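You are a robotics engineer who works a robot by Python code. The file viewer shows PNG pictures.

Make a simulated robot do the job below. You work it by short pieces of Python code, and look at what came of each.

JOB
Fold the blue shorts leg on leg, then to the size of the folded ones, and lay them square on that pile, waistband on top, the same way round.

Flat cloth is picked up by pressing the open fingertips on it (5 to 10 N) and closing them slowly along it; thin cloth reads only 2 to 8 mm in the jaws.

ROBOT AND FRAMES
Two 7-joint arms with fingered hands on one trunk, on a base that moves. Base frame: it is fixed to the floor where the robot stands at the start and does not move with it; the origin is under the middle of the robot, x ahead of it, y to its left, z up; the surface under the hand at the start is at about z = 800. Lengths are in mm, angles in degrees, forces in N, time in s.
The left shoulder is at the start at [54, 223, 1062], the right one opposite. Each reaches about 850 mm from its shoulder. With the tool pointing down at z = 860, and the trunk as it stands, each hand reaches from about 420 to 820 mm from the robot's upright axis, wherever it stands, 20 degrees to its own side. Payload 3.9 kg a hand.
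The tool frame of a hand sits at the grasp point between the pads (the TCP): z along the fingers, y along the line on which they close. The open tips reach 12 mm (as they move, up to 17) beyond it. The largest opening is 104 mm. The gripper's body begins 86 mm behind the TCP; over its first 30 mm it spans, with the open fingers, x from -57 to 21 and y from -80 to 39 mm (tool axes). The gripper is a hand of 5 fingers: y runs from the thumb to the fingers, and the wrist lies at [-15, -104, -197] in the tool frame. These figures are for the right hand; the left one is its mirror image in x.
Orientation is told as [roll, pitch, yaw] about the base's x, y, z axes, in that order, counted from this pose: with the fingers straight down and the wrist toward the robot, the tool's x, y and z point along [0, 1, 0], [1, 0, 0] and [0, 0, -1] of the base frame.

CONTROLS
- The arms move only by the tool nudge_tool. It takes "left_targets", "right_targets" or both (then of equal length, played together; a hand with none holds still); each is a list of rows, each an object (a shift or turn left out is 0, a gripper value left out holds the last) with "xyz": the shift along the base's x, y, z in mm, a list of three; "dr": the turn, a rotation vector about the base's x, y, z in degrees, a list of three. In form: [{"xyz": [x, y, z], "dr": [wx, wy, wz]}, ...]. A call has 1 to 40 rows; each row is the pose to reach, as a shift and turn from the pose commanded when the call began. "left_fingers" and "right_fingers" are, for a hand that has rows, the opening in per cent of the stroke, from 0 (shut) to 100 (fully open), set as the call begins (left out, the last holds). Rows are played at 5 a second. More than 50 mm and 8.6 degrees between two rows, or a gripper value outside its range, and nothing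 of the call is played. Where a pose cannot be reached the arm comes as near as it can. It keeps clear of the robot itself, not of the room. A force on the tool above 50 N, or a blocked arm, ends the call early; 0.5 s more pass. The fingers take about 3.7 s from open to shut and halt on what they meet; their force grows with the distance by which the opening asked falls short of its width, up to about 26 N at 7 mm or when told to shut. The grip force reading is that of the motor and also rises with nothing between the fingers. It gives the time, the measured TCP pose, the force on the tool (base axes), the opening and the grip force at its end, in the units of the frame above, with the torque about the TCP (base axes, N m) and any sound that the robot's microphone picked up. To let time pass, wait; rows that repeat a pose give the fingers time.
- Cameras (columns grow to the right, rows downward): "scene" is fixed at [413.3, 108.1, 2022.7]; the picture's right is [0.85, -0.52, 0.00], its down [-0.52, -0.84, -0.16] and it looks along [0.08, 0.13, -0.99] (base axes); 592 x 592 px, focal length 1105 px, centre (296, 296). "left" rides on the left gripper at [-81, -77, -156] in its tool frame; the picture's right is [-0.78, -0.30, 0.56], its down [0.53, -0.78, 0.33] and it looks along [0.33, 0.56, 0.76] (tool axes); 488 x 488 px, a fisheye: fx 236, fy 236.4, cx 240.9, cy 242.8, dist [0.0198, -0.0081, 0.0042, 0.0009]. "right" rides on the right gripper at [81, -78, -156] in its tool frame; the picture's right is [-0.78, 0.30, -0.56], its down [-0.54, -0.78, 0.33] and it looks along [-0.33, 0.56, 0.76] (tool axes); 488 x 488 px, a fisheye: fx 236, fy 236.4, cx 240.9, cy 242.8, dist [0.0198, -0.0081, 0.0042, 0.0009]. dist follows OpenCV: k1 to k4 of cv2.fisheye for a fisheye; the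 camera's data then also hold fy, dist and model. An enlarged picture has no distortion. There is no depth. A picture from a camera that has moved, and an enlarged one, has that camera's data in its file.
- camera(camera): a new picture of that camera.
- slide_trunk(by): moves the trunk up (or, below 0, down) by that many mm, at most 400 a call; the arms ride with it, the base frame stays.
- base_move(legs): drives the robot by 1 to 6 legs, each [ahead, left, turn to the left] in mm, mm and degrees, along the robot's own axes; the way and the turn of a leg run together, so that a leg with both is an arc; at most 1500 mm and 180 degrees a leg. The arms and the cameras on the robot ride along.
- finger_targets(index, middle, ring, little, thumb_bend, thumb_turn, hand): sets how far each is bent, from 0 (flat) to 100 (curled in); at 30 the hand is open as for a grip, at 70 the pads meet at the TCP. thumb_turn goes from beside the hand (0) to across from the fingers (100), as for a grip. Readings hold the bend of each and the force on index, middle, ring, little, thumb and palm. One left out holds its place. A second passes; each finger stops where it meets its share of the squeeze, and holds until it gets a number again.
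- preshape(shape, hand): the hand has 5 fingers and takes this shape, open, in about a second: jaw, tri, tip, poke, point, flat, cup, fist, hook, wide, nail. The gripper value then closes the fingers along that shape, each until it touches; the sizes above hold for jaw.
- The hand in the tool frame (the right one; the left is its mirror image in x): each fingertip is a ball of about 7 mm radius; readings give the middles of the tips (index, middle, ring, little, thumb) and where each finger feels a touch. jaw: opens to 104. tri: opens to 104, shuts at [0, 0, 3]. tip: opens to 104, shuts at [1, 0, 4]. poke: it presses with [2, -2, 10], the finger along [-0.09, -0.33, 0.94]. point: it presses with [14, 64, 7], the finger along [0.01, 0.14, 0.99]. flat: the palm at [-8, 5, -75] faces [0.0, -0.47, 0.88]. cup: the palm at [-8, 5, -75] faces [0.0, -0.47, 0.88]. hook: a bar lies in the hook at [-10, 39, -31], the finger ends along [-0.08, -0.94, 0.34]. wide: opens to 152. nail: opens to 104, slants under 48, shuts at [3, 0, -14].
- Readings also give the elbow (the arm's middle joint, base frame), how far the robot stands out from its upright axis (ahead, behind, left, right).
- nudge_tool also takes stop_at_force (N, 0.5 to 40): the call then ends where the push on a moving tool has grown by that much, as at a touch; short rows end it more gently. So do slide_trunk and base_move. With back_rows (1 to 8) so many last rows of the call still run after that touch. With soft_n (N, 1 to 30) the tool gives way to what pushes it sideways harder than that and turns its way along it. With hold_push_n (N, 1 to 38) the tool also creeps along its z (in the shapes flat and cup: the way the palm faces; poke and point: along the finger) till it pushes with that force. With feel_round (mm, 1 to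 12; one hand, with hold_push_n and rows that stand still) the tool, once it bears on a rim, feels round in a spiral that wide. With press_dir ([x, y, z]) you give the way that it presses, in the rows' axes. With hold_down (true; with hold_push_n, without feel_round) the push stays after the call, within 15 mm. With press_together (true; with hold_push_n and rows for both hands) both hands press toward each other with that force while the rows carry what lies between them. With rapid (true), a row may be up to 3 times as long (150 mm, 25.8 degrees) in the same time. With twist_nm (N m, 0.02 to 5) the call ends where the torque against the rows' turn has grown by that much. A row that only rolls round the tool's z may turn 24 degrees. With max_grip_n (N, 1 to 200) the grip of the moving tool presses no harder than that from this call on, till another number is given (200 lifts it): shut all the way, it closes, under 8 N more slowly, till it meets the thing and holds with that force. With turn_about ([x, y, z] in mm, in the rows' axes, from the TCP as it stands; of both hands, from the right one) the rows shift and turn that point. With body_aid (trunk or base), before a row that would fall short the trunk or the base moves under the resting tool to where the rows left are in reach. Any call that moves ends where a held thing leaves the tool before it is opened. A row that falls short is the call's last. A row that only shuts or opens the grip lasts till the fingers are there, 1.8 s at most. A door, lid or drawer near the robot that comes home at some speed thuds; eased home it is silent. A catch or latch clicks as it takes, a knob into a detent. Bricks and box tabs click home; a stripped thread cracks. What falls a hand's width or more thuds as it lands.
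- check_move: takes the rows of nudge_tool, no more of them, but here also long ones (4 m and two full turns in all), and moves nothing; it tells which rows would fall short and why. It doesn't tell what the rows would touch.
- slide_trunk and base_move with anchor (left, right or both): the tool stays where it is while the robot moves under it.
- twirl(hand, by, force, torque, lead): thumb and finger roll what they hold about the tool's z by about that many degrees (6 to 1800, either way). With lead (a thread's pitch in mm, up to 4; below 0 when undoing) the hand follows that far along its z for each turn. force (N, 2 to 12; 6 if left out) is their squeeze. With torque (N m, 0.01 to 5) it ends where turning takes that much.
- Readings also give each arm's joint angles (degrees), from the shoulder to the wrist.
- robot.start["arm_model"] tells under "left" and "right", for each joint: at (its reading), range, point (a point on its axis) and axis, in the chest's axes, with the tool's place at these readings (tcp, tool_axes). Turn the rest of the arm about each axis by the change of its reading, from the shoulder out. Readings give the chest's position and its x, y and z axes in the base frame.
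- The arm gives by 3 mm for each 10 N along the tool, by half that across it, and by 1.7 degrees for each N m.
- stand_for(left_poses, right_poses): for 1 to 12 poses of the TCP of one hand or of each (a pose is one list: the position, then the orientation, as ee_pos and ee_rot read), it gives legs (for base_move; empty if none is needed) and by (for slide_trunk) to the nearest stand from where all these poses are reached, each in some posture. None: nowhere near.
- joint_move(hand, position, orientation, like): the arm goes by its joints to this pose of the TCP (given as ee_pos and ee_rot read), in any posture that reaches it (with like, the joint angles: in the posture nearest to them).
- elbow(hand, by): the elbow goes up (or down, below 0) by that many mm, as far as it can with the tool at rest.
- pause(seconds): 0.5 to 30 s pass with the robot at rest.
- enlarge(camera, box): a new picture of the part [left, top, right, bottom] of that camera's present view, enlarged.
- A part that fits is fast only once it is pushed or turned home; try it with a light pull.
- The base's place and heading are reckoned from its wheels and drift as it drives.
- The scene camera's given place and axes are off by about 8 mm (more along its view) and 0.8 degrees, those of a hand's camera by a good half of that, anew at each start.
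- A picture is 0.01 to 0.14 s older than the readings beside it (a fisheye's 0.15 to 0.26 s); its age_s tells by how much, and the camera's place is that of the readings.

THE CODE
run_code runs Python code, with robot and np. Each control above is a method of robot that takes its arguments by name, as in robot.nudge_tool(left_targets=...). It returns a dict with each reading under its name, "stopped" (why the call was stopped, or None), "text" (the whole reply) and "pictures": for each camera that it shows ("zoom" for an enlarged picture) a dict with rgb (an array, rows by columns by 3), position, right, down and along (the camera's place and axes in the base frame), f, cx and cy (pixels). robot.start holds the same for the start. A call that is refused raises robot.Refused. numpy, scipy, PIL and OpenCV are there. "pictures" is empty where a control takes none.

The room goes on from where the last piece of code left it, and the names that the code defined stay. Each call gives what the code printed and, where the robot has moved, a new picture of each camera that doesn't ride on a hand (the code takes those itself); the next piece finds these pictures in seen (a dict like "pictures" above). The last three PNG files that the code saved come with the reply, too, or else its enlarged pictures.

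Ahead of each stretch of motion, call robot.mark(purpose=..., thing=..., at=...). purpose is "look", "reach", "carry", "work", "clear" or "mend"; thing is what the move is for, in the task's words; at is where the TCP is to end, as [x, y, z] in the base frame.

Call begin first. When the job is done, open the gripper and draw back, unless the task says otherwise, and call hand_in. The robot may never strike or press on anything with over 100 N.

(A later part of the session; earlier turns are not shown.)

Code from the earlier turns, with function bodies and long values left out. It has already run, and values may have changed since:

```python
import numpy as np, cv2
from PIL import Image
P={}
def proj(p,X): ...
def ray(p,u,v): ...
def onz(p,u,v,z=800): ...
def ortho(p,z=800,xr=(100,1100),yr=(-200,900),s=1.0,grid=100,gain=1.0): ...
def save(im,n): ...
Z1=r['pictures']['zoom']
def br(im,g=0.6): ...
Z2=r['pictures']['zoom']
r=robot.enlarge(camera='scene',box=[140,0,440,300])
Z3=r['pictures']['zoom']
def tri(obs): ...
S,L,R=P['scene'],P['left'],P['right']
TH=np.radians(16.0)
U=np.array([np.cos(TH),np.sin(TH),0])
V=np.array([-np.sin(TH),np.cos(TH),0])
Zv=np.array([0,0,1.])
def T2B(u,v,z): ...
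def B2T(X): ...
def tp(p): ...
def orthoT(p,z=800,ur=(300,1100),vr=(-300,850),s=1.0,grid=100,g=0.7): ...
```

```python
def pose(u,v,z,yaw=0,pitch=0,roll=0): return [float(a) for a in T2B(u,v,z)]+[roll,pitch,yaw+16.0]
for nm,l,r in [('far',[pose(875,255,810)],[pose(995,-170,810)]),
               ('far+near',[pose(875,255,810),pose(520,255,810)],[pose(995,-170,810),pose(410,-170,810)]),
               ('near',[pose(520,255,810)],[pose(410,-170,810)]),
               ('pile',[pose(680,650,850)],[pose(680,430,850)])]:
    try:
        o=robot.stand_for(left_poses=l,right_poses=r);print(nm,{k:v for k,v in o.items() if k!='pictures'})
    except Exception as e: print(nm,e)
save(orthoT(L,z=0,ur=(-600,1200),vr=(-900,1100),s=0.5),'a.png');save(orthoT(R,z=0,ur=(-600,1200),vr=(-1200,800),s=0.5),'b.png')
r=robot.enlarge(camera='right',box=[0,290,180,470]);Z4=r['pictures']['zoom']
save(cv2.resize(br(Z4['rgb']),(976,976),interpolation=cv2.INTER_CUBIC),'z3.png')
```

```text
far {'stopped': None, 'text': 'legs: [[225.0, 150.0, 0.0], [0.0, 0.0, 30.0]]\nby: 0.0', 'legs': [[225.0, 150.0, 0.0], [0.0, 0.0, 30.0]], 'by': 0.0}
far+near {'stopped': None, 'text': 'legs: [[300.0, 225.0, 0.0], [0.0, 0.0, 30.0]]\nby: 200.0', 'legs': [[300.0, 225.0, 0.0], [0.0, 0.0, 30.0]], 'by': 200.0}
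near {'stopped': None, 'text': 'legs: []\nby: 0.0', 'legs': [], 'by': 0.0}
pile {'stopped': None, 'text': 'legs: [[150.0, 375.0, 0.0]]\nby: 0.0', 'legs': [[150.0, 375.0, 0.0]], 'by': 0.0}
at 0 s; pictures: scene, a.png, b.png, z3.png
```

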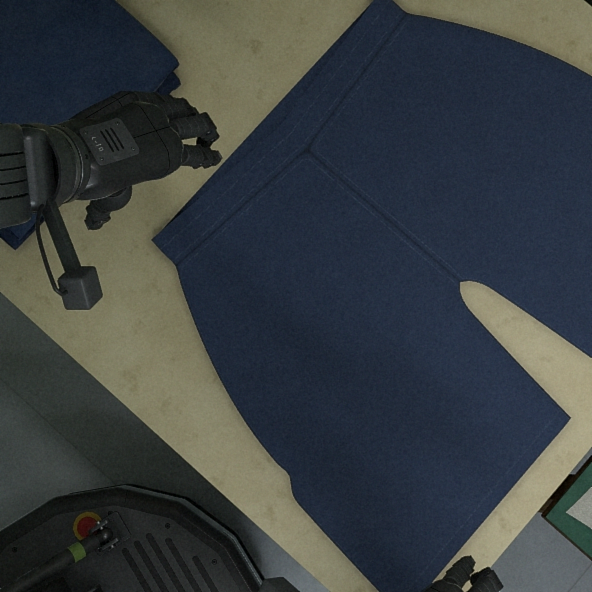

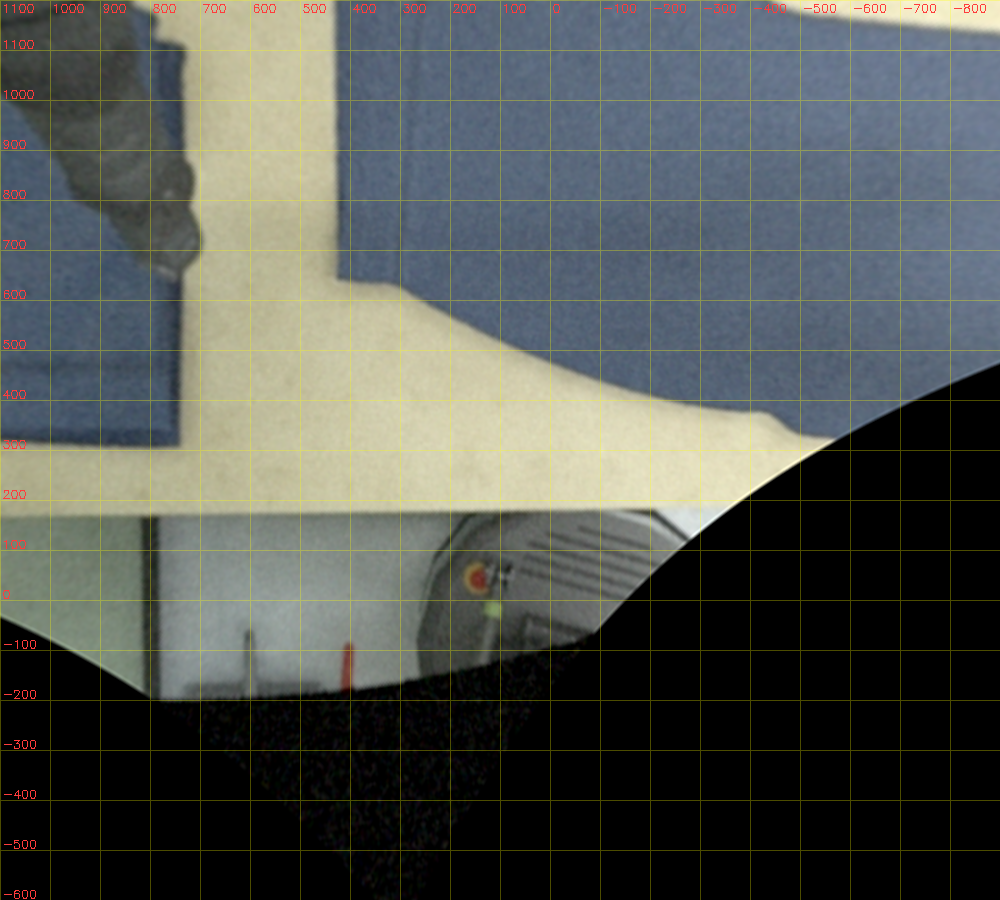

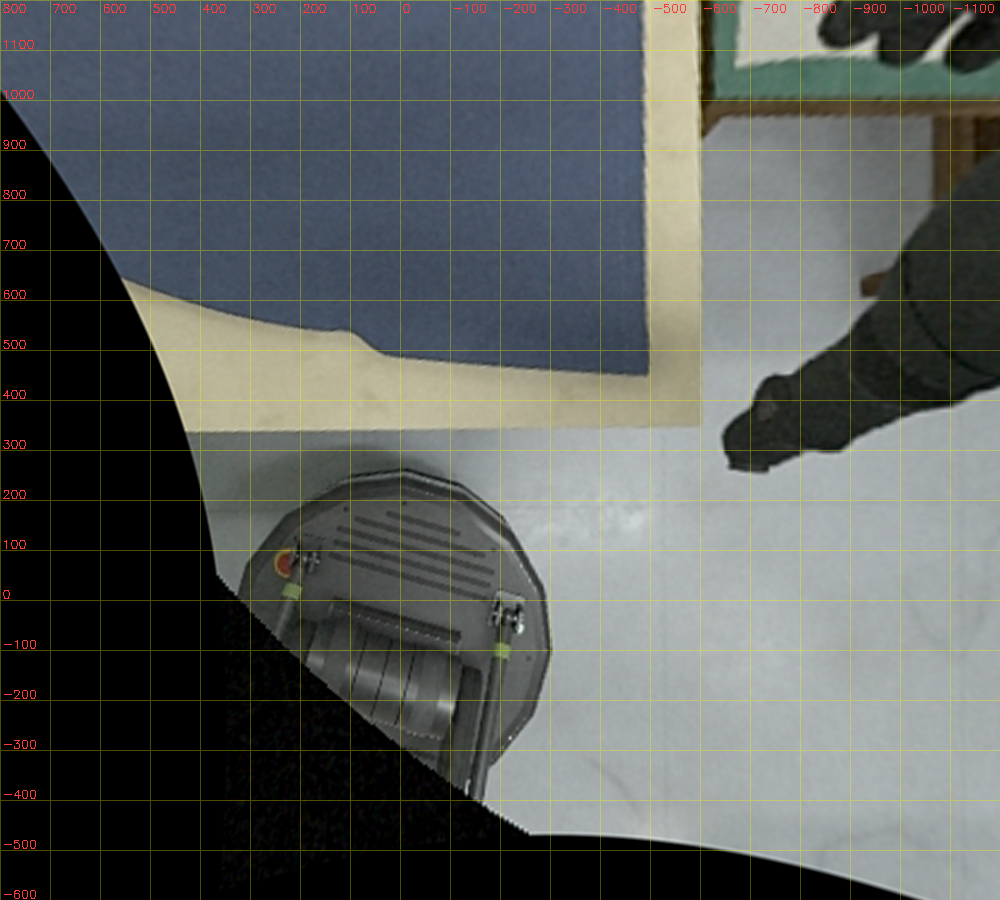

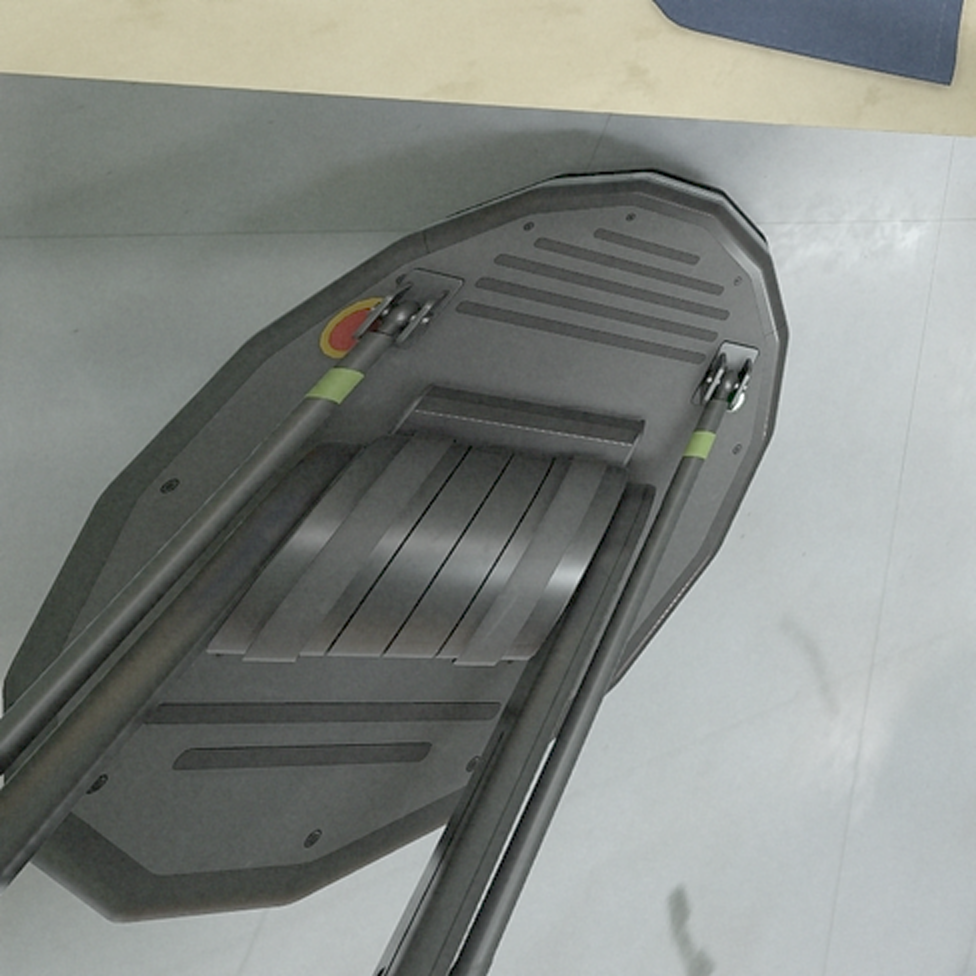

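```python
r=robot.enlarge(camera='left',box=[310,340,458,488]);Z5=r['pictures']['zoom']
save(cv2.resize(br(Z5['rgb']),(976,976),interpolation=cv2.INTER_CUBIC),'z1.png')
r=robot.enlarge(camera='right',box=[270,368,420,488]);Z6=r['pictures']['zoom']
save(cv2.resize(br(Z6['rgb']),None,fx=2,fy=2,interpolation=cv2.INTER_CUBIC),'z2.png')
r=robot.enlarge(camera='scene',box=[0,292,300,592]);Z7=r['pictures']['zoom']
save(cv2.resize(br(Z7['rgb'],0.5),(976,976),interpolation=cv2.INTER_CUBIC),'z3.png')
```

```text
at 0 s; pictures: z1.png, z2.png, z3.png
```

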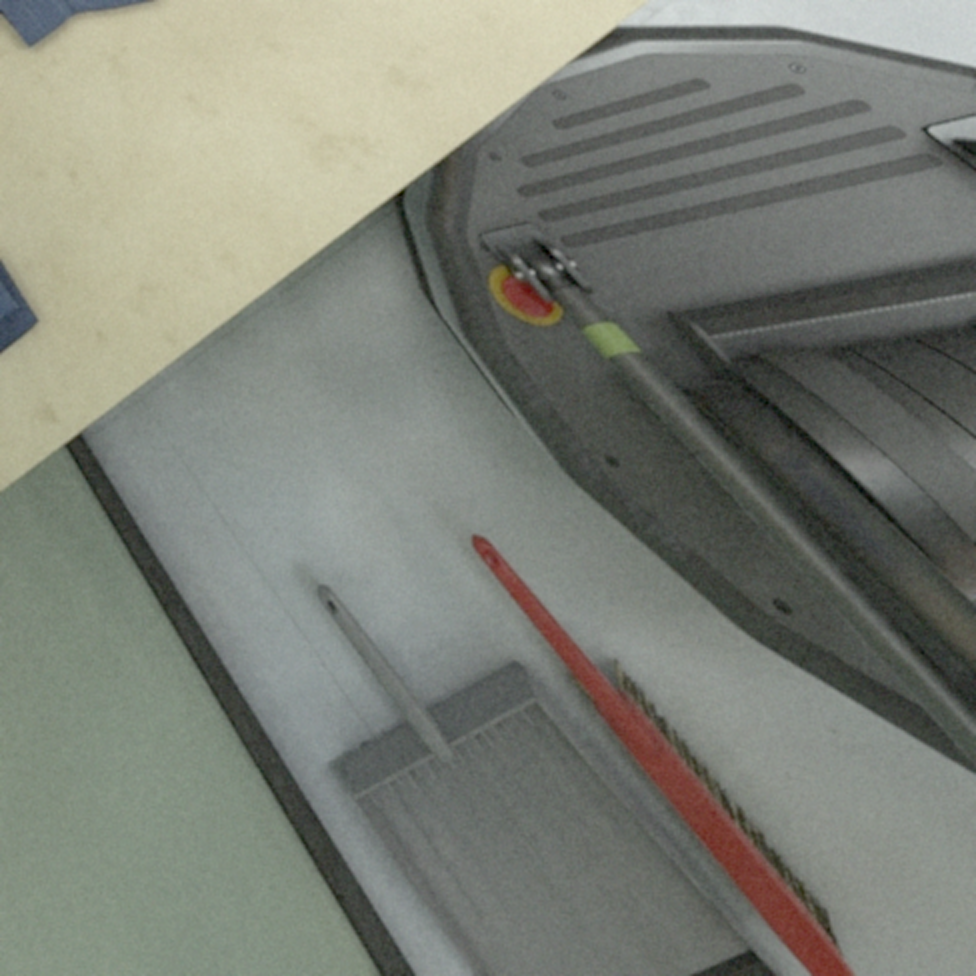

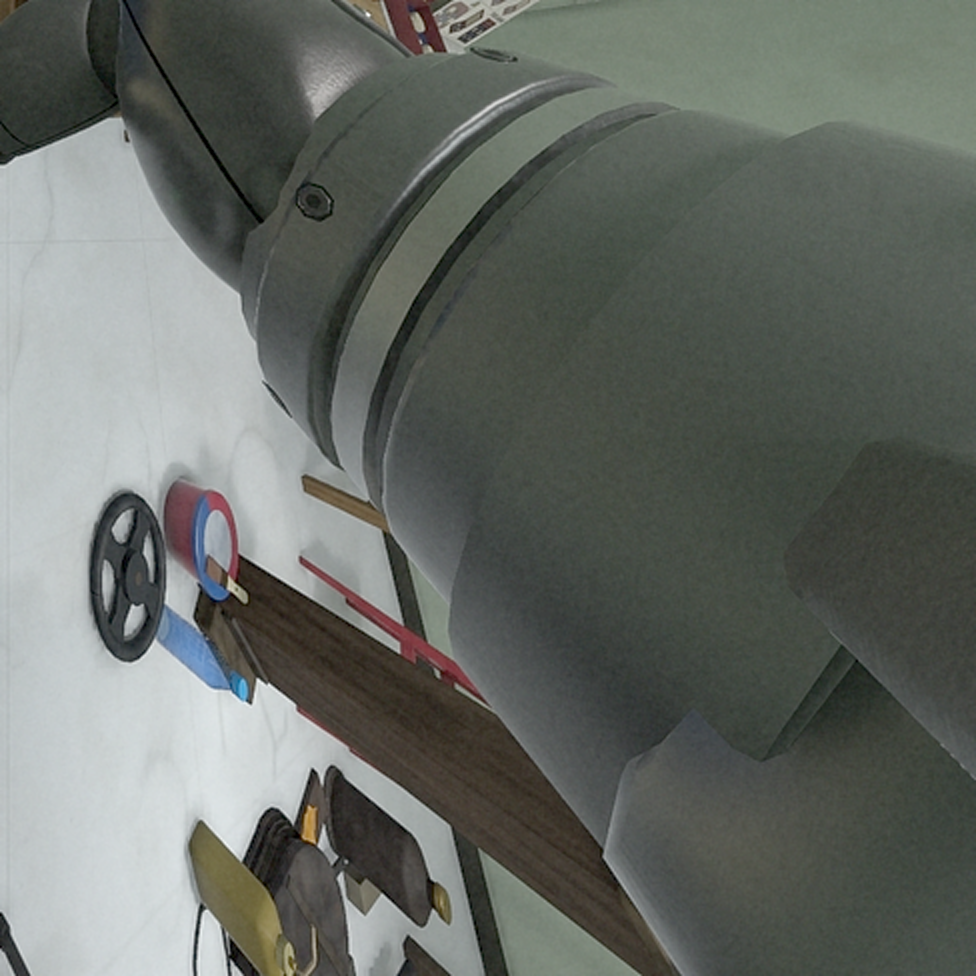

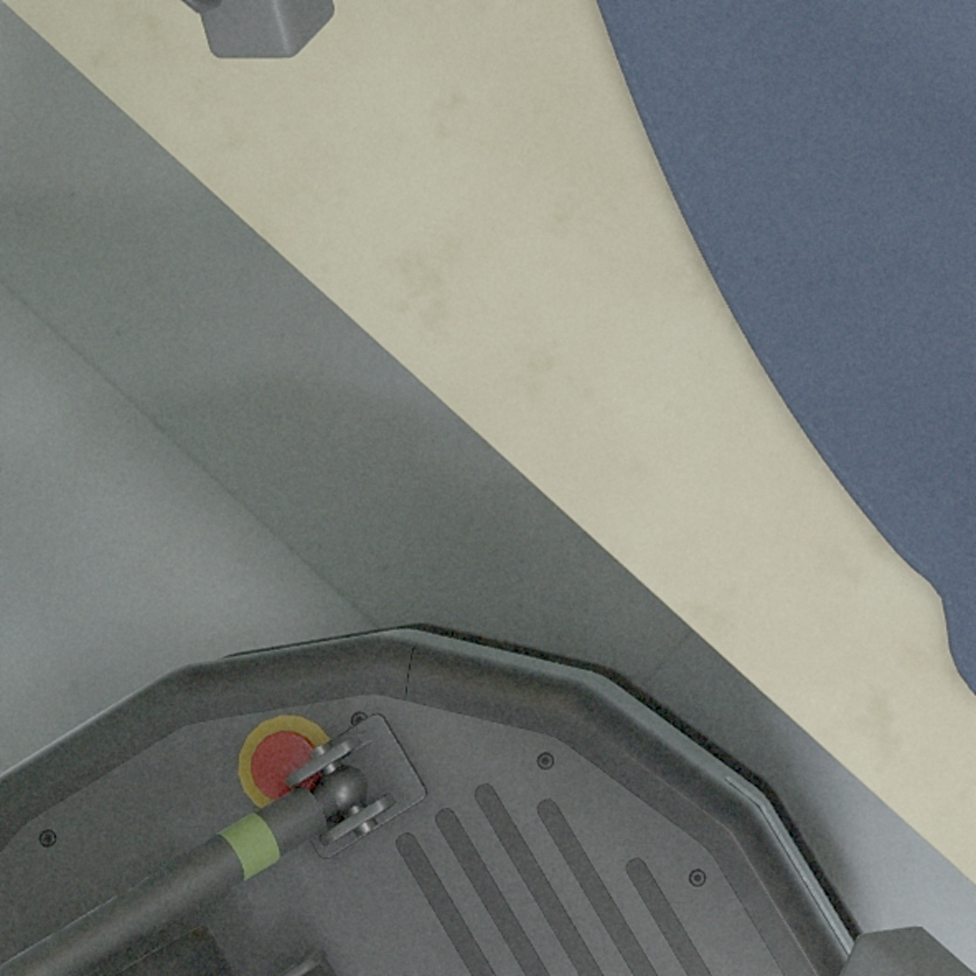

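```python
from scipy.spatial.transform import Rotation as Rot, Slerp
# base outline, brush
for nm,px in [('front',(650,170)),('right',(790,330)),('rear1',(115,920)),('rear2',(285,905)),('left',(5,690)),('l2',(100,495)),('l3',(260,335)),('r2',(720,560)),('r3',(610,690)),('r4',(445,830))]:
    print(nm,[np.round(onz(Z4,px[0]/2,px[1]/2,z)[:2]) for z in (0,150,250)])
print('estop',tri([(S,88,525),(L,440,377),(R,27,370)]))
for nm,px in [('brush tip',(478,540)),('bristle',(615,662)),('bristle end',(830,940)),('pan tip',(322,590)),('pan c',(520,662))]:
    print(nm,[np.round(B2T(onz(Z5,px[0]/2,px[1]/2,z))[:2]) for z in (0,40)])
R0=np.array([[0,1,0],[1,0,0],[0,0,-1.]]).T
def RM(rpy): return Rot.from_euler('xyz',rpy,degrees=True).as_matrix()@R0
def RT(yaw=0,pitch=0,roll=0): return RM([roll,pitch,yaw+16.0])
st=robot.start
def cur(h): return np.array(st[h+'_ee_pos'],float),RM(st[h+'_ee_rot'])
def row(h,p,Rm):
    p0,Rc=cur(h)
    return {'xyz':[float(a) for a in (np.asarray(p)-p0)],'dr':[float(a) for a in Rot.from_matrix(Rm@Rc.T).as_rotvec(degrees=True)]}
def chk(Lp=None,Rp=None):
    kw={}
    if Lp: kw['left_targets']=[row('left',*x) for x in Lp]
    if Rp: kw['right_targets']=[row('right',*x) for x in Rp]
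    o=robot.check_move(**kw);return o['text']
print(chk([(T2B(545,255,810),RT()),(T2B(450,255,900),RT()),(T2B(400,255,920),RT()),(T2B(350,255,920),RT())],
          [(T2B(430,-170,810),RT()),(T2B(380,-170,950),RT()),(T2B(330,-170,980),RT()),(T2B(280,-170,980),RT())]))
```

```text
front [array([252.,  59.]), array([265.,  55.]), array([274.,  53.])]
right [array([ 105., -273.]), array([ 137., -235.]), array([ 158., -210.])]
rear1 [array([-402.,   60.]), array([-306.,   56.]), array([-242.,   53.])]
rear2 [array([-403.,  -64.]), array([-307.,  -52.]), array([-243.,  -45.])]
left [array([-272.,  258.]), array([-192.,  229.]), array([-139.,  210.])]
l2 [array([-148.,  314.]), array([-84., 278.]), array([-41., 254.])]
l3 [array([-13., 309.]), array([ 33., 273.]), array([ 65., 250.])]
r2 [array([-153., -331.]), array([ -89., -285.]), array([ -46., -255.])]
r3 [array([-269., -269.]), array([-190., -231.]), array([-137., -206.])]
r4 [array([-366., -169.]), array([-274., -144.]), array([-213., -128.])]
estop (array([ 97.13044717, 192.3246882 , 312.366219  ]), [array([1.3, 7.8]), array([-1.4, -0.8]), array([-2.2, -0.9])])
brush tip [array([-89., 402.]), array([-73., 395.])]
bristle [array([-192.,  377.]), array([-172.,  371.])]
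bristle end [array([-347.,  401.]), array([-323.,  394.])]
pan tip [array([-64., 603.]), array([-49., 589.])]
pan c [array([-167.,  459.]), array([-148.,  450.])]
left hand would fall short: row 3, 4 (row 3: joint 4 at its end (1 is at the shoulder); short by 41.0 mm and 0.0 degrees; the last pose is in reach with the trunk moved by -150.0 mm; with body_aid the robot looks for a place from which the rows are in reach)
right hand would fall short: row 4 (row 4: joint 4 at its end (1 is at the shoulder); short by 15.0 mm and 0.0 degrees; the last pose is in reach with the trunk moved by -50.0 mm; with body_aid the robot looks for a place from which the rows are in reach)
left fingertips at the last pose, as now bent (base frame): [[323.0, 351.0, 918.0], [319.0, 367.0, 917.0], [315.0, 384.0, 922.0], [308.0, 398.0, 941.0], [208.0, 324.0, 919.0]]
right fingertips at the last pose, as now bent (base frame): [[369.0, -65.0, 978.0], [375.0, -82.0, 977.0], [379.0, -98.0, 981.0], [382.0, -113.0, 1000.0], [258.0, -104.0, 979.0]]
at 0 s; pictures: scene
```

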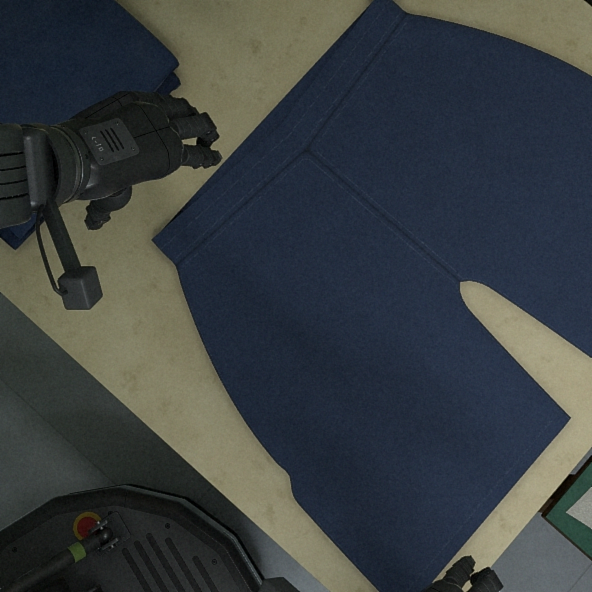

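```python
def Rz(a): return Rot.from_euler('z',a,degrees=True).as_matrix()
def eq(p,Rm,base):
    # base=(u,v,heading rel. table): equivalent pose for the robot as it stands now
    b=T2B(base[0],base[1],0);h=base[2]+16
    x,y,hn=st['robot x, y, heading']
    Q=Rz(hn-h)
    return Q@(p-b)+np.array([x,y,0]),Q@Rm
def short(t): return '\n'.join(l for l in t.split('\n') if 'fingertips' not in l)
for uc,base in [(500,(0,0,-16)),(500,(60,100,-16)),(500,(60,100,-30)),(550,(60,100,-16)),(550,(60,100,-30)),(550,(60,0,-16)),(703,(220,200,-30)),(703,(220,100,-16))]:
    Lp=[eq(T2B(uc+245,5,950),RT(-90),base),eq(T2B(uc+245,5,810),RT(-90),base),eq(T2B(uc+245,5,1120),RT(-90),base)]
    Rp=[eq(T2B(uc+45,5,950),RT(-90),base),eq(T2B(uc+45,5,810),RT(-90),base),eq(T2B(uc+45,5,1120),RT(-90),base)]
    print(uc,base,short(chk(Lp,Rp)))
for base in [(60,100,35),(60,100,20),(200,250,20),(200,250,0)]:
    Lp=[eq(T2B(420,640,1130),RT(0),base),eq(T2B(680,640,860),RT(0),base)]
    Rp=[eq(T2B(420,440,1130),RT(0),base),eq(T2B(680,440,860),RT(0),base)]
    print(base,short(chk(Lp,Rp)))
```

```text
500 (0, 0, -16) left hand would fall short: row 1, 2, 3 (row 1: the arm is stretched; short by 25.0 mm and 5.0 degrees; no clear posture reaches the last pose from here; it does with the base 200.0 mm ahead and 0.0 to the left; with body_aid the robot looks for a place from which the rows are in reach)
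right hand would fall short: row 1, 2, 3 (row 1: the arm would meet the robot's body; short by 44.0 mm and 13.0 degrees; no clear posture reaches the last pose from here; it does with the base 71.0 mm ahead and 71.0 to the left and the trunk moved by 150.0; with body_aid the robot looks for a place from which the rows are in reach)
500 (60, 100, -16) left hand would fall short: row 3 (row 3: joint 4 at its end (1 is at the shoulder); short by 108.0 mm and 0.0 degrees; no clear posture reaches the last pose from here; it does with the base 100.0 mm ahead and 0.0 to the left; it does with the tool turned by [8.0, -29.0, 0.0] degrees about the base axes; with body_aid the robot looks for a place from which the rows are in reach)
right hand would fall short: row 3 (row 3: the arm would meet the robot's body; short by 30.0 mm and 0.0 degrees; the last pose is in reach with the trunk moved by 50.0 mm; with body_aid the robot looks for a place from which the rows are in reach)
500 (60, 100, -30) right hand would fall short: row 1, 2, 3 (row 1: the arm would meet the robot's body; short by 30.0 mm and 8.0 degrees; no clear posture reaches the last pose from here; it does with the base 71.0 mm ahead and 71.0 to the left; it does with the tool turned by [29.0, -8.0, 0.0] degrees about the base axes; with body_aid the robot looks for a place from which the rows are in reach)
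550 (60, 100, -16) left hand would fall short: row 1, 2, 3 (row 1: the arm is stretched; short by 38.0 mm and 7.0 degrees; no clear posture reaches the last pose from here; it does with the base 200.0 mm ahead and 0.0 to the left; with body_aid the robot looks for a place from which the rows are in reach)
right hand would fall short: row 3 (row 3: the arm would meet the robot's body; short by 99.0 mm and 0.0 degrees; the last pose is in reach with the trunk moved by 150.0 mm; with body_aid the robot looks for a place from which the rows are in reach)
550 (60, 100, -30) left hand would fall short: row 3 (row 3: joint 4 at its end (1 is at the shoulder); short by 89.0 mm and 0.0 degrees; no clear posture reaches the last pose from here; it does with the base 100.0 mm ahead and 0.0 to the left; it does with the tool turned by [15.0, -26.0, 0.0] degrees about the base axes; with body_aid the robot looks for a place from which the rows are in reach)
right hand would fall short: row 1, 2, 3 (row 1: the arm would meet the robot's body; short by 53.0 mm and 12.0 degrees; no clear posture reaches the last pose from here; it does with the base 71.0 mm ahead and 71.0 to the left and the trunk moved by 150.0; with body_aid the robot looks for a place from which the rows are in reach)
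550 (60, 0, -16) left hand would fall short: row 1, 2, 3 (row 1: the arm is stretched; short by 15.0 mm and 3.0 degrees; no clear posture reaches the last pose from here; it does with the base 200.0 mm ahead and 0.0 to the left; with body_aid the robot looks for a place from which the rows are in reach)
right hand would fall short: row 1, 2, 3 (row 1: the arm would meet the robot's body; short by 41.0 mm and 13.0 degrees; no clear posture reaches the last pose from here; it does with the base 71.0 mm ahead and 71.0 to the left and the trunk moved by 150.0; it does with the tool turned by [26.0, -15.0, 0.0] degrees about the base axes; with body_aid the robot looks for a place from which the rows are in reach)
703 (220, 200, -30) left hand would fall short: row 1, 2, 3 (row 1: the arm is stretched; short by 12.0 mm and 2.0 degrees; no clear posture reaches the last pose from here; it does with the base 100.0 mm ahead and 0.0 to the left and the trunk moved by 150.0; with body_aid the robot looks for a place from which the rows are in reach)
right hand would fall short: row 3 (row 3: the arm would meet the robot's body; short by 130.0 mm and 0.0 degrees; no clear posture reaches the last pose from here; it does with the base 71.0 mm ahead and 71.0 to the left; it does with the tool turned by [29.0, -8.0, 0.0] degrees about the base axes; with body_aid the robot looks for a place from which the rows are in reach)
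703 (220, 100, -16) left hand would fall short: row 1, 2, 3 (row 1: the arm is stretched; short by 31.0 mm and 5.0 degrees; no clear posture reaches the last pose from here; it does with the base 200.0 mm ahead and 0.0 to the left; with body_aid the robot looks for a place from which the rows are in reach)
right hand would fall short: row 3 (row 3: the arm would meet the robot's body; short by 90.0 mm and 0.0 degrees; the last pose is in reach with the trunk moved by 150.0 mm; with body_aid the robot looks for a place from which the rows are in reach)
(60, 100, 35) left hand would fall short: row 2 (row 2: the arm is stretched; short by 101.0 mm and 0.0 degrees; no clear posture reaches the last pose from here; it does with the base 100.0 mm ahead and 0.0 to the left and the trunk moved by -150.0; with body_aid the robot looks for a place from which the rows are in reach)
(60, 100, 20) right hand would fall short: row 1, 2 (row 1: the arm would meet the robot's body; short by 34.0 mm and 2.0 degrees; the last pose is in reach with the trunk moved by -100.0 mm; with body_aid the robot looks for a place from which the rows are in reach)
(200, 250, 20) every row is in reach
(200, 250, 0) right hand would fall short: row 1 (row 1: the arm would meet the robot's body; short by 85.0 mm and 0.0 degrees; another posture of the arm reaches the last pose; with body_aid the robot looks for a place from which the rows are in reach)
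at 0 s; pictures: scene
```

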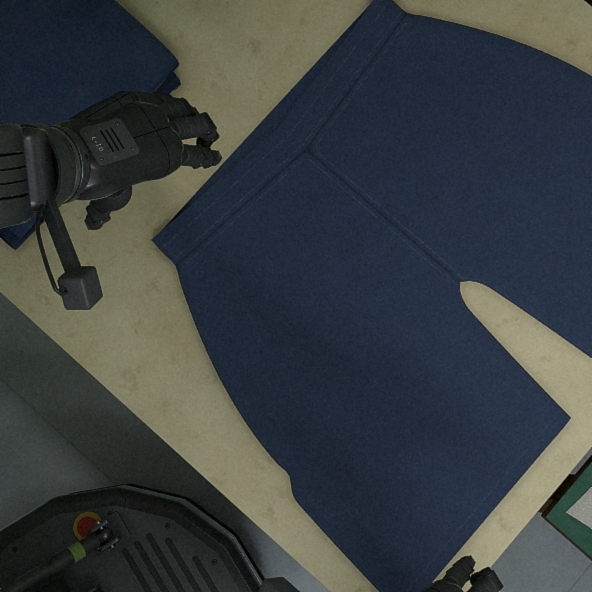

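```python
def zoom(c,box,name,g=0.6,size=976):
    z=robot.enlarge(camera=c,box=box)['pictures']['zoom']
    h,w=z['rgb'].shape[:2];k=size/max(h,w)
    im=cv2.resize(br(z['rgb'],g),None,fx=k,fy=k,interpolation=cv2.INTER_CUBIC)
    save(im,name);return z
Z8=zoom('right',[0,380,108,488],'z1.png');print({k:(v if k!='rgb' else v.shape) for k,v in Z8.items()})
Z9=zoom('left',[400,380,488,488],'z2.png');print({k:(v if k!='rgb' else v.shape) for k,v in Z9.items()})
for z in (500,600,700,800):
    print(z,[np.round(proj(Z8,[x,0,z])*2) for x in (-100,0,100,200)])
```

```text
{'position': array([ 356.2,   28.1, 1183.6]), 'right': array([ 0.2973, -0.7766,  0.5553]), 'down': array([-0.7784, -0.5341, -0.3301]), 'along': array([ 0.5529, -0.3341, -0.7632]), 'f': 342.0, 'cx': 733.2, 'cy': -245.6, 'age_s': 0.197, 'rgb': (488, 488, 3)}
{'position': array([ 353. ,  296.8, 1232.1]), 'right': array([-0.2958, -0.7774, -0.555 ]), 'down': array([-0.7774,  0.5336, -0.3331]), 'along': array([ 0.5551,  0.333 , -0.7622]), 'f': 359.5, 'cx': -283.0, 'cy': -283.0, 'age_s': 0.158, 'rgb': (488, 488, 3)}
500 [array([256., 970.]), array([517., 569.]), array([704., 282.]), array([845.,  66.])]
600 [array([ -12., 1409.]), array([384., 795.]), array([640., 398.]), array([819., 120.])]
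700 [array([-605., 2379.]), array([ 138., 1212.]), array([534., 589.]), array([780., 202.])]
800 [array([-3012.,  6315.]), array([-465., 2232.]), array([327., 962.]), array([713., 343.])]
at 0 s; pictures: z1.png, z2.png
```

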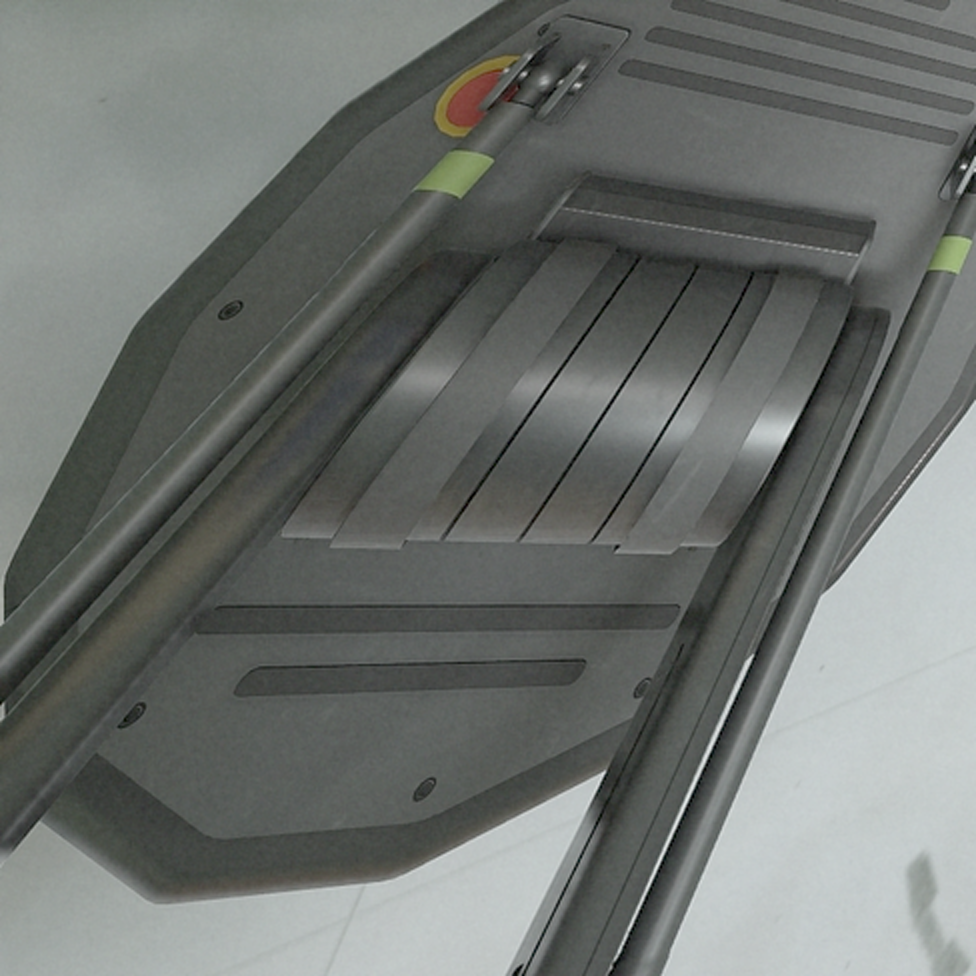

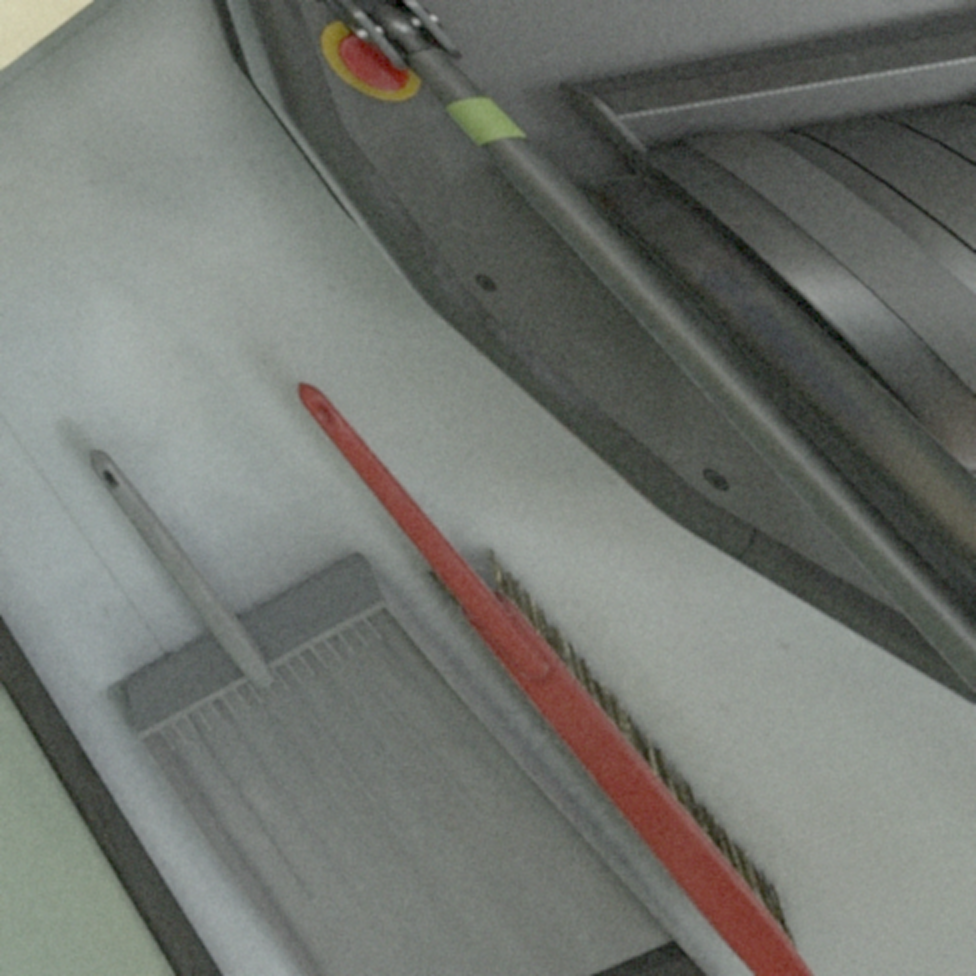

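```python
from scipy.optimize import least_squares
AM=robot.start['arm_model']
def rod(a,t):
    K=np.array([[0,-a[2],a[1]],[a[2],0,-a[0]],[-a[1],a[0],0]]);return np.eye(3)+np.sin(t)*K+(1-np.cos(t))*K@K
MOD={h:dict(at=np.array(m['at']),rg=np.array(m['range']),pt=np.array(m['point']),ax=np.array(m['axis'])/np.linalg.norm(m['axis'],axis=1)[:,None],tcp=np.array(m['tcp']),R=np.array(m['tool_axes']).T) for h,m in AM.items()}
def fk(h,q):
    m=MOD[h];Rr=np.eye(3);t=np.zeros(3);pts=[];axs=[]
    for i in range(7):
        pts.append(Rr@m['pt'][i]+t);axs.append(Rr@m['ax'][i])
        Ri=rod(m['ax'][i],np.radians(q[i]-m['at'][i]))
        t=t+Rr@(m['pt'][i]-Ri@m['pt'][i]);Rr=Rr@Ri
    return Rr@m['tcp']+t,Rr@m['R'],np.array(pts),np.array(axs)
CP=np.array(robot.start['chest position'])-np.array([-1,0.9,0]);CR=np.array(robot.start['chest axes']).T
for h in MOD:
    p,Rm,pts,_=fk(h,MOD[h]['at']);print(h,CR@p+CP,np.round(CR@Rm,2),np.round(pts@CR.T+CP))
def ik(h,p,Rm,q0,cp=None,cr=None,it=60):
    cp=CP if cp is None else cp;cr=CR if cr is None else cr
    pt=cr.T@(p-cp);Rt=cr.T@Rm;q=np.array(q0,float);rg=MOD[h]['rg']
    for k in range(it):
        a,Ra,pts,axs=fk(h,q)
        e=np.r_[pt-a,200*Rot.from_matrix(Rt@Ra.T).as_rotvec()]
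        if np.linalg.norm(e)<0.5: break
        J=np.vstack([np.cross(axs,a-pts).T,200*axs.T])
        free=np.ones(7)
        for _ in range(2):
            Jf=J*free;dq=np.degrees(Jf.T@np.linalg.solve(Jf@Jf.T+15**2*np.eye(6),e))
            bad=((q<=rg[:,0]+2.01)&(dq<0))|((q>=rg[:,1]-2.01)&(dq>0))
            if not bad.any(): break
            free[bad]=0
        dq*=min(1,15/np.abs(dq).max());q=np.clip(q+dq,rg[:,0]+2,rg[:,1]-2)
    return q,np.linalg.norm(e),pts@cr.T+cp
# reach map in the robot's own frame: for each yaw and height
for h,yaws in [('left',(-90,-60,-30,0)),('right',(-60,-45,-30,0))]:
  for yaw in yaws:
    out=[]
    for x in range(800,250,-100):
        line=''
        for z in (810,950,1120):
            line+=' | '
            for y in (range(400,-201,-100) if h=='left' else range(200,-401,-100)):
                q,e,pts=ik(h,np.array([x,y,z]),RM([0,0,yaw]),MOD[h]['at'],it=40)
                line+='#' if e<3 else '.'
        out.append(f'{x}{line}')
    print(h,yaw);print('\n'.join(out))
```

```text
left [ 430.26267  374.92316 1078.00467] [[-0.  1.  0.]
 [ 1.  0. -0.]
 [-0.  0. -1.]] [[  55.  153. 1062.]
 [  55.  222. 1062.]
 [  76.  318. 1065.]
 [ 141.  538. 1086.]
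 [ 206.  502. 1151.]
 [ 326.  390. 1275.]
 [ 359.  390. 1231.]]
right [ 432.90428  -55.84764 1028.50598] [[-0.  1. -0.]
 [ 1.  0.  0.]
 [ 0. -0. -1.]] [[  55. -154. 1062.]
 [  55. -224. 1062.]
 [ 134. -273. 1094.]
 [ 326. -370. 1175.]
 [ 339. -275. 1197.]
 [ 329.  -71. 1226.]
 [ 362.  -71. 1182.]]
left -90
800 | ....... | ....... | .......
700 | ....... | ....... | .......
600 | ######. | ######. | ..###..
500 | ####### | ####### | #######
400 | ####### | ####### | #######
300 | ####### | ####### | #######
left -60
800 | ....... | ....... | .......
700 | .####.. | ..###.. | .......
600 | ####### | ####### | ######.
500 | ####### | ####### | #######
400 | ####### | ####### | #######
300 | ##..### | ##..### | #######
left -30
800 | ....... | ....... | .......
700 | ######. | ######. | .###...
600 | ####### | ####### | ######.
500 | ####### | ####### | #######
400 | ####### | ####### | #######
300 | #....## | #...### | #######
left 0
800 | ....... | ....... | .......
700 | ######. | ######. | #####..
600 | ######. | ######. | ######.
500 | ####### | ####### | #######
400 | ####### | ####### | #######
300 | #...##. | #...### | #######
right -60
800 | ....... | ....... | .......
700 | ...#### | ...#### | .....#.
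600 | ..##### | ..##### | ..#####
500 | .###### | .###### | ..#####
400 | .###### | .###### | .######
300 | .###... | .###... | .###...
right -45
800 | ....... | ....... | .......
700 | ..##### | ...#### | ....###
600 | .###### | .###### | ..#####
500 | .###### | .###### | .######
400 | .###### | .###### | .######
300 | .###... | .###... | .####..
right -30
800 | ....... | ....... | .......
700 | ..##### | ..##### | ...####
600 | .###### | .###### | ..#####
500 | .###### | .###### | .######
400 | .###### | .###### | .######
300 | .##.... | .##.... | .####..
right 0
800 | ....... | ....... | .......
700 | .###### | .###### | ..####.
600 | .###### | .###### | .######
500 | ####### | ####### | #######
400 | ####### | ####### | #######
300 | .##...# | ###...# | #######
at 0 s; pictures: none, as the robot has not moved
```

```python
def upd(o):
    global st
    st=o;return o
def show(o,keys=('ee_pos','ee_rot','wrist_force','grip_width','grip_force','finger forces','joint angles')):
    print('t',o['time'],'stopped',o['stopped'],'base',o.get('robot x, y, heading'))
    for h in ('left','right'):
        print(' ',h,'T',np.round(B2T(o[h+'_ee_pos']),1),*[f"{k}={o.get(h+'_'+k)}" for k in keys[1:]],'elbowT',np.round(B2T(o[h+'_elbow'])))
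def path(h,wps,n,ease=True):
    # wps: list of (pos,R); smooth curve from the present pose, n rows
    from scipy.interpolate import PchipInterpolator
    p0,Rc=cur(h);ps=np.array([p0]+[w[0] for w in wps]);Rs=Rot.from_matrix([Rc]+[w[1] for w in wps])
    k=np.array([0]+[w[2] if len(w)>2 else (i+1)/len(wps) for i,w in enumerate(wps)])
    t=np.arange(1,n+1)/n
    if ease: t=0.5*t+0.5*(3*t**2-2*t**3)
    t=np.clip(t,0,1)
    pp=PchipInterpolator(k,ps)(t) if len(wps)>1 else ps[0]+np.outer(t,ps[1]-ps[0])
    RR=Slerp(k,Rs)(t).as_matrix()
    return [row(h,a,b) for a,b in zip(pp,RR)]
def steps(rows):
    x=np.array([[0,0,0]]+[r['xyz'] for r in rows]);r=Rot.from_rotvec([[0,0,0]]+[r['dr'] for r in rows],degrees=True)
    return round(np.linalg.norm(np.diff(x,axis=0),axis=1).max(),1),round(np.degrees((r[1:]*r[:-1].inv()).magnitude()).max(),1)
Lr=path('left',[(T2B(549,248,855),RT())],8);Rr=path('right',[(T2B(435,-178,855),RT())],8)
print(steps(Lr),steps(Rr));print(short(robot.check_move(left_targets=Lr,right_targets=Rr)['text']))
robot.mark(purpose='reach',thing='near leg of the blue shorts (waist and hem corners)',at=[float(a) for a in T2B(435,-178,812)])
o=upd(robot.nudge_tool(left_targets=Lr,right_targets=Rr,left_fingers=64,right_fingers=64));show(o)
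print(o['left_fingertips'],o['right_fingertips'],o['pictures'].keys())
def pics(cs=('left','right','scene')):
    return {c:robot.camera(camera=c)['pictures'][c] for c in cs}
def tips(h,o=None):
    o=o or st
    return np.array(o[h+'_ee_pos'])+np.array(o[h+'_fingertips'])@RM(o[h+'_ee_rot']).T
def ann(p,pts,k=2,g=0.7):
    im=cv2.resize(br(p['rgb'],g),None,fx=k,fy=k,interpolation=cv2.INTER_CUBIC)
    for q in np.atleast_2d(proj(p,pts)): cv2.circle(im,(int((q[0])*k),int((q[1])*k)),3,(255,0,0),-1)
    return im
P1=pics()
for h in ('left','right'):
    t=tips(h);g=t.copy();g[:,2]=802
    save(ann(P1[h],np.vstack([t,g[[0,1,4]]])),h+'.png')
```

```text
(np.float64(34.5), np.float64(2.5)) (np.float64(27.1), np.float64(2.5))
every row is in reach
t 2.9 stopped None base [-1.0, 0.9, -0.0]
  left T [548.1 247.1 856.9] ee_rot=[-0.1, 0.2, 15.8] wrist_force=[-0.2, 0.3, 0.4] grip_width=68.7 grip_force=0.0 finger forces=[0.1, 0.0, 0.0, 0.1, 0.0, 0.0] joint angles=[79.8, 84.2, -71.1, 123.2, 57.3, -70.5, 59.7] elbowT [ 252.  497. 1051.]
  right T [ 434.  -179.1  855.8] ee_rot=[0.1, -0.1, 15.8] wrist_force=[0.0, -0.1, -0.1] grip_width=68.4 grip_force=0.0 finger forces=[0.0, 0.0, 0.0, 0.0, 0.0, 0.0] joint angles=[100.4, 35.6, -93.4, 122.5, -126.2, 76.2, -103.6] elbowT [ 209. -474. 1069.]
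[[-6.5, 39.5, 4.2], [11.0, 39.9, 3.9], [26.7, 40.9, -0.3], [41.1, 42.9, -12.4], [0.3, -40.9, 2.7]] [[5.9, 40.2, 3.7], [-11.3, 39.9, 4.3], [-26.9, 40.8, -0.2], [-41.9, 42.0, -12.1], [-0.6, -40.6, 3.3]] dict_keys([])
at 3 s; pictures: scene, left.png, right.png
```

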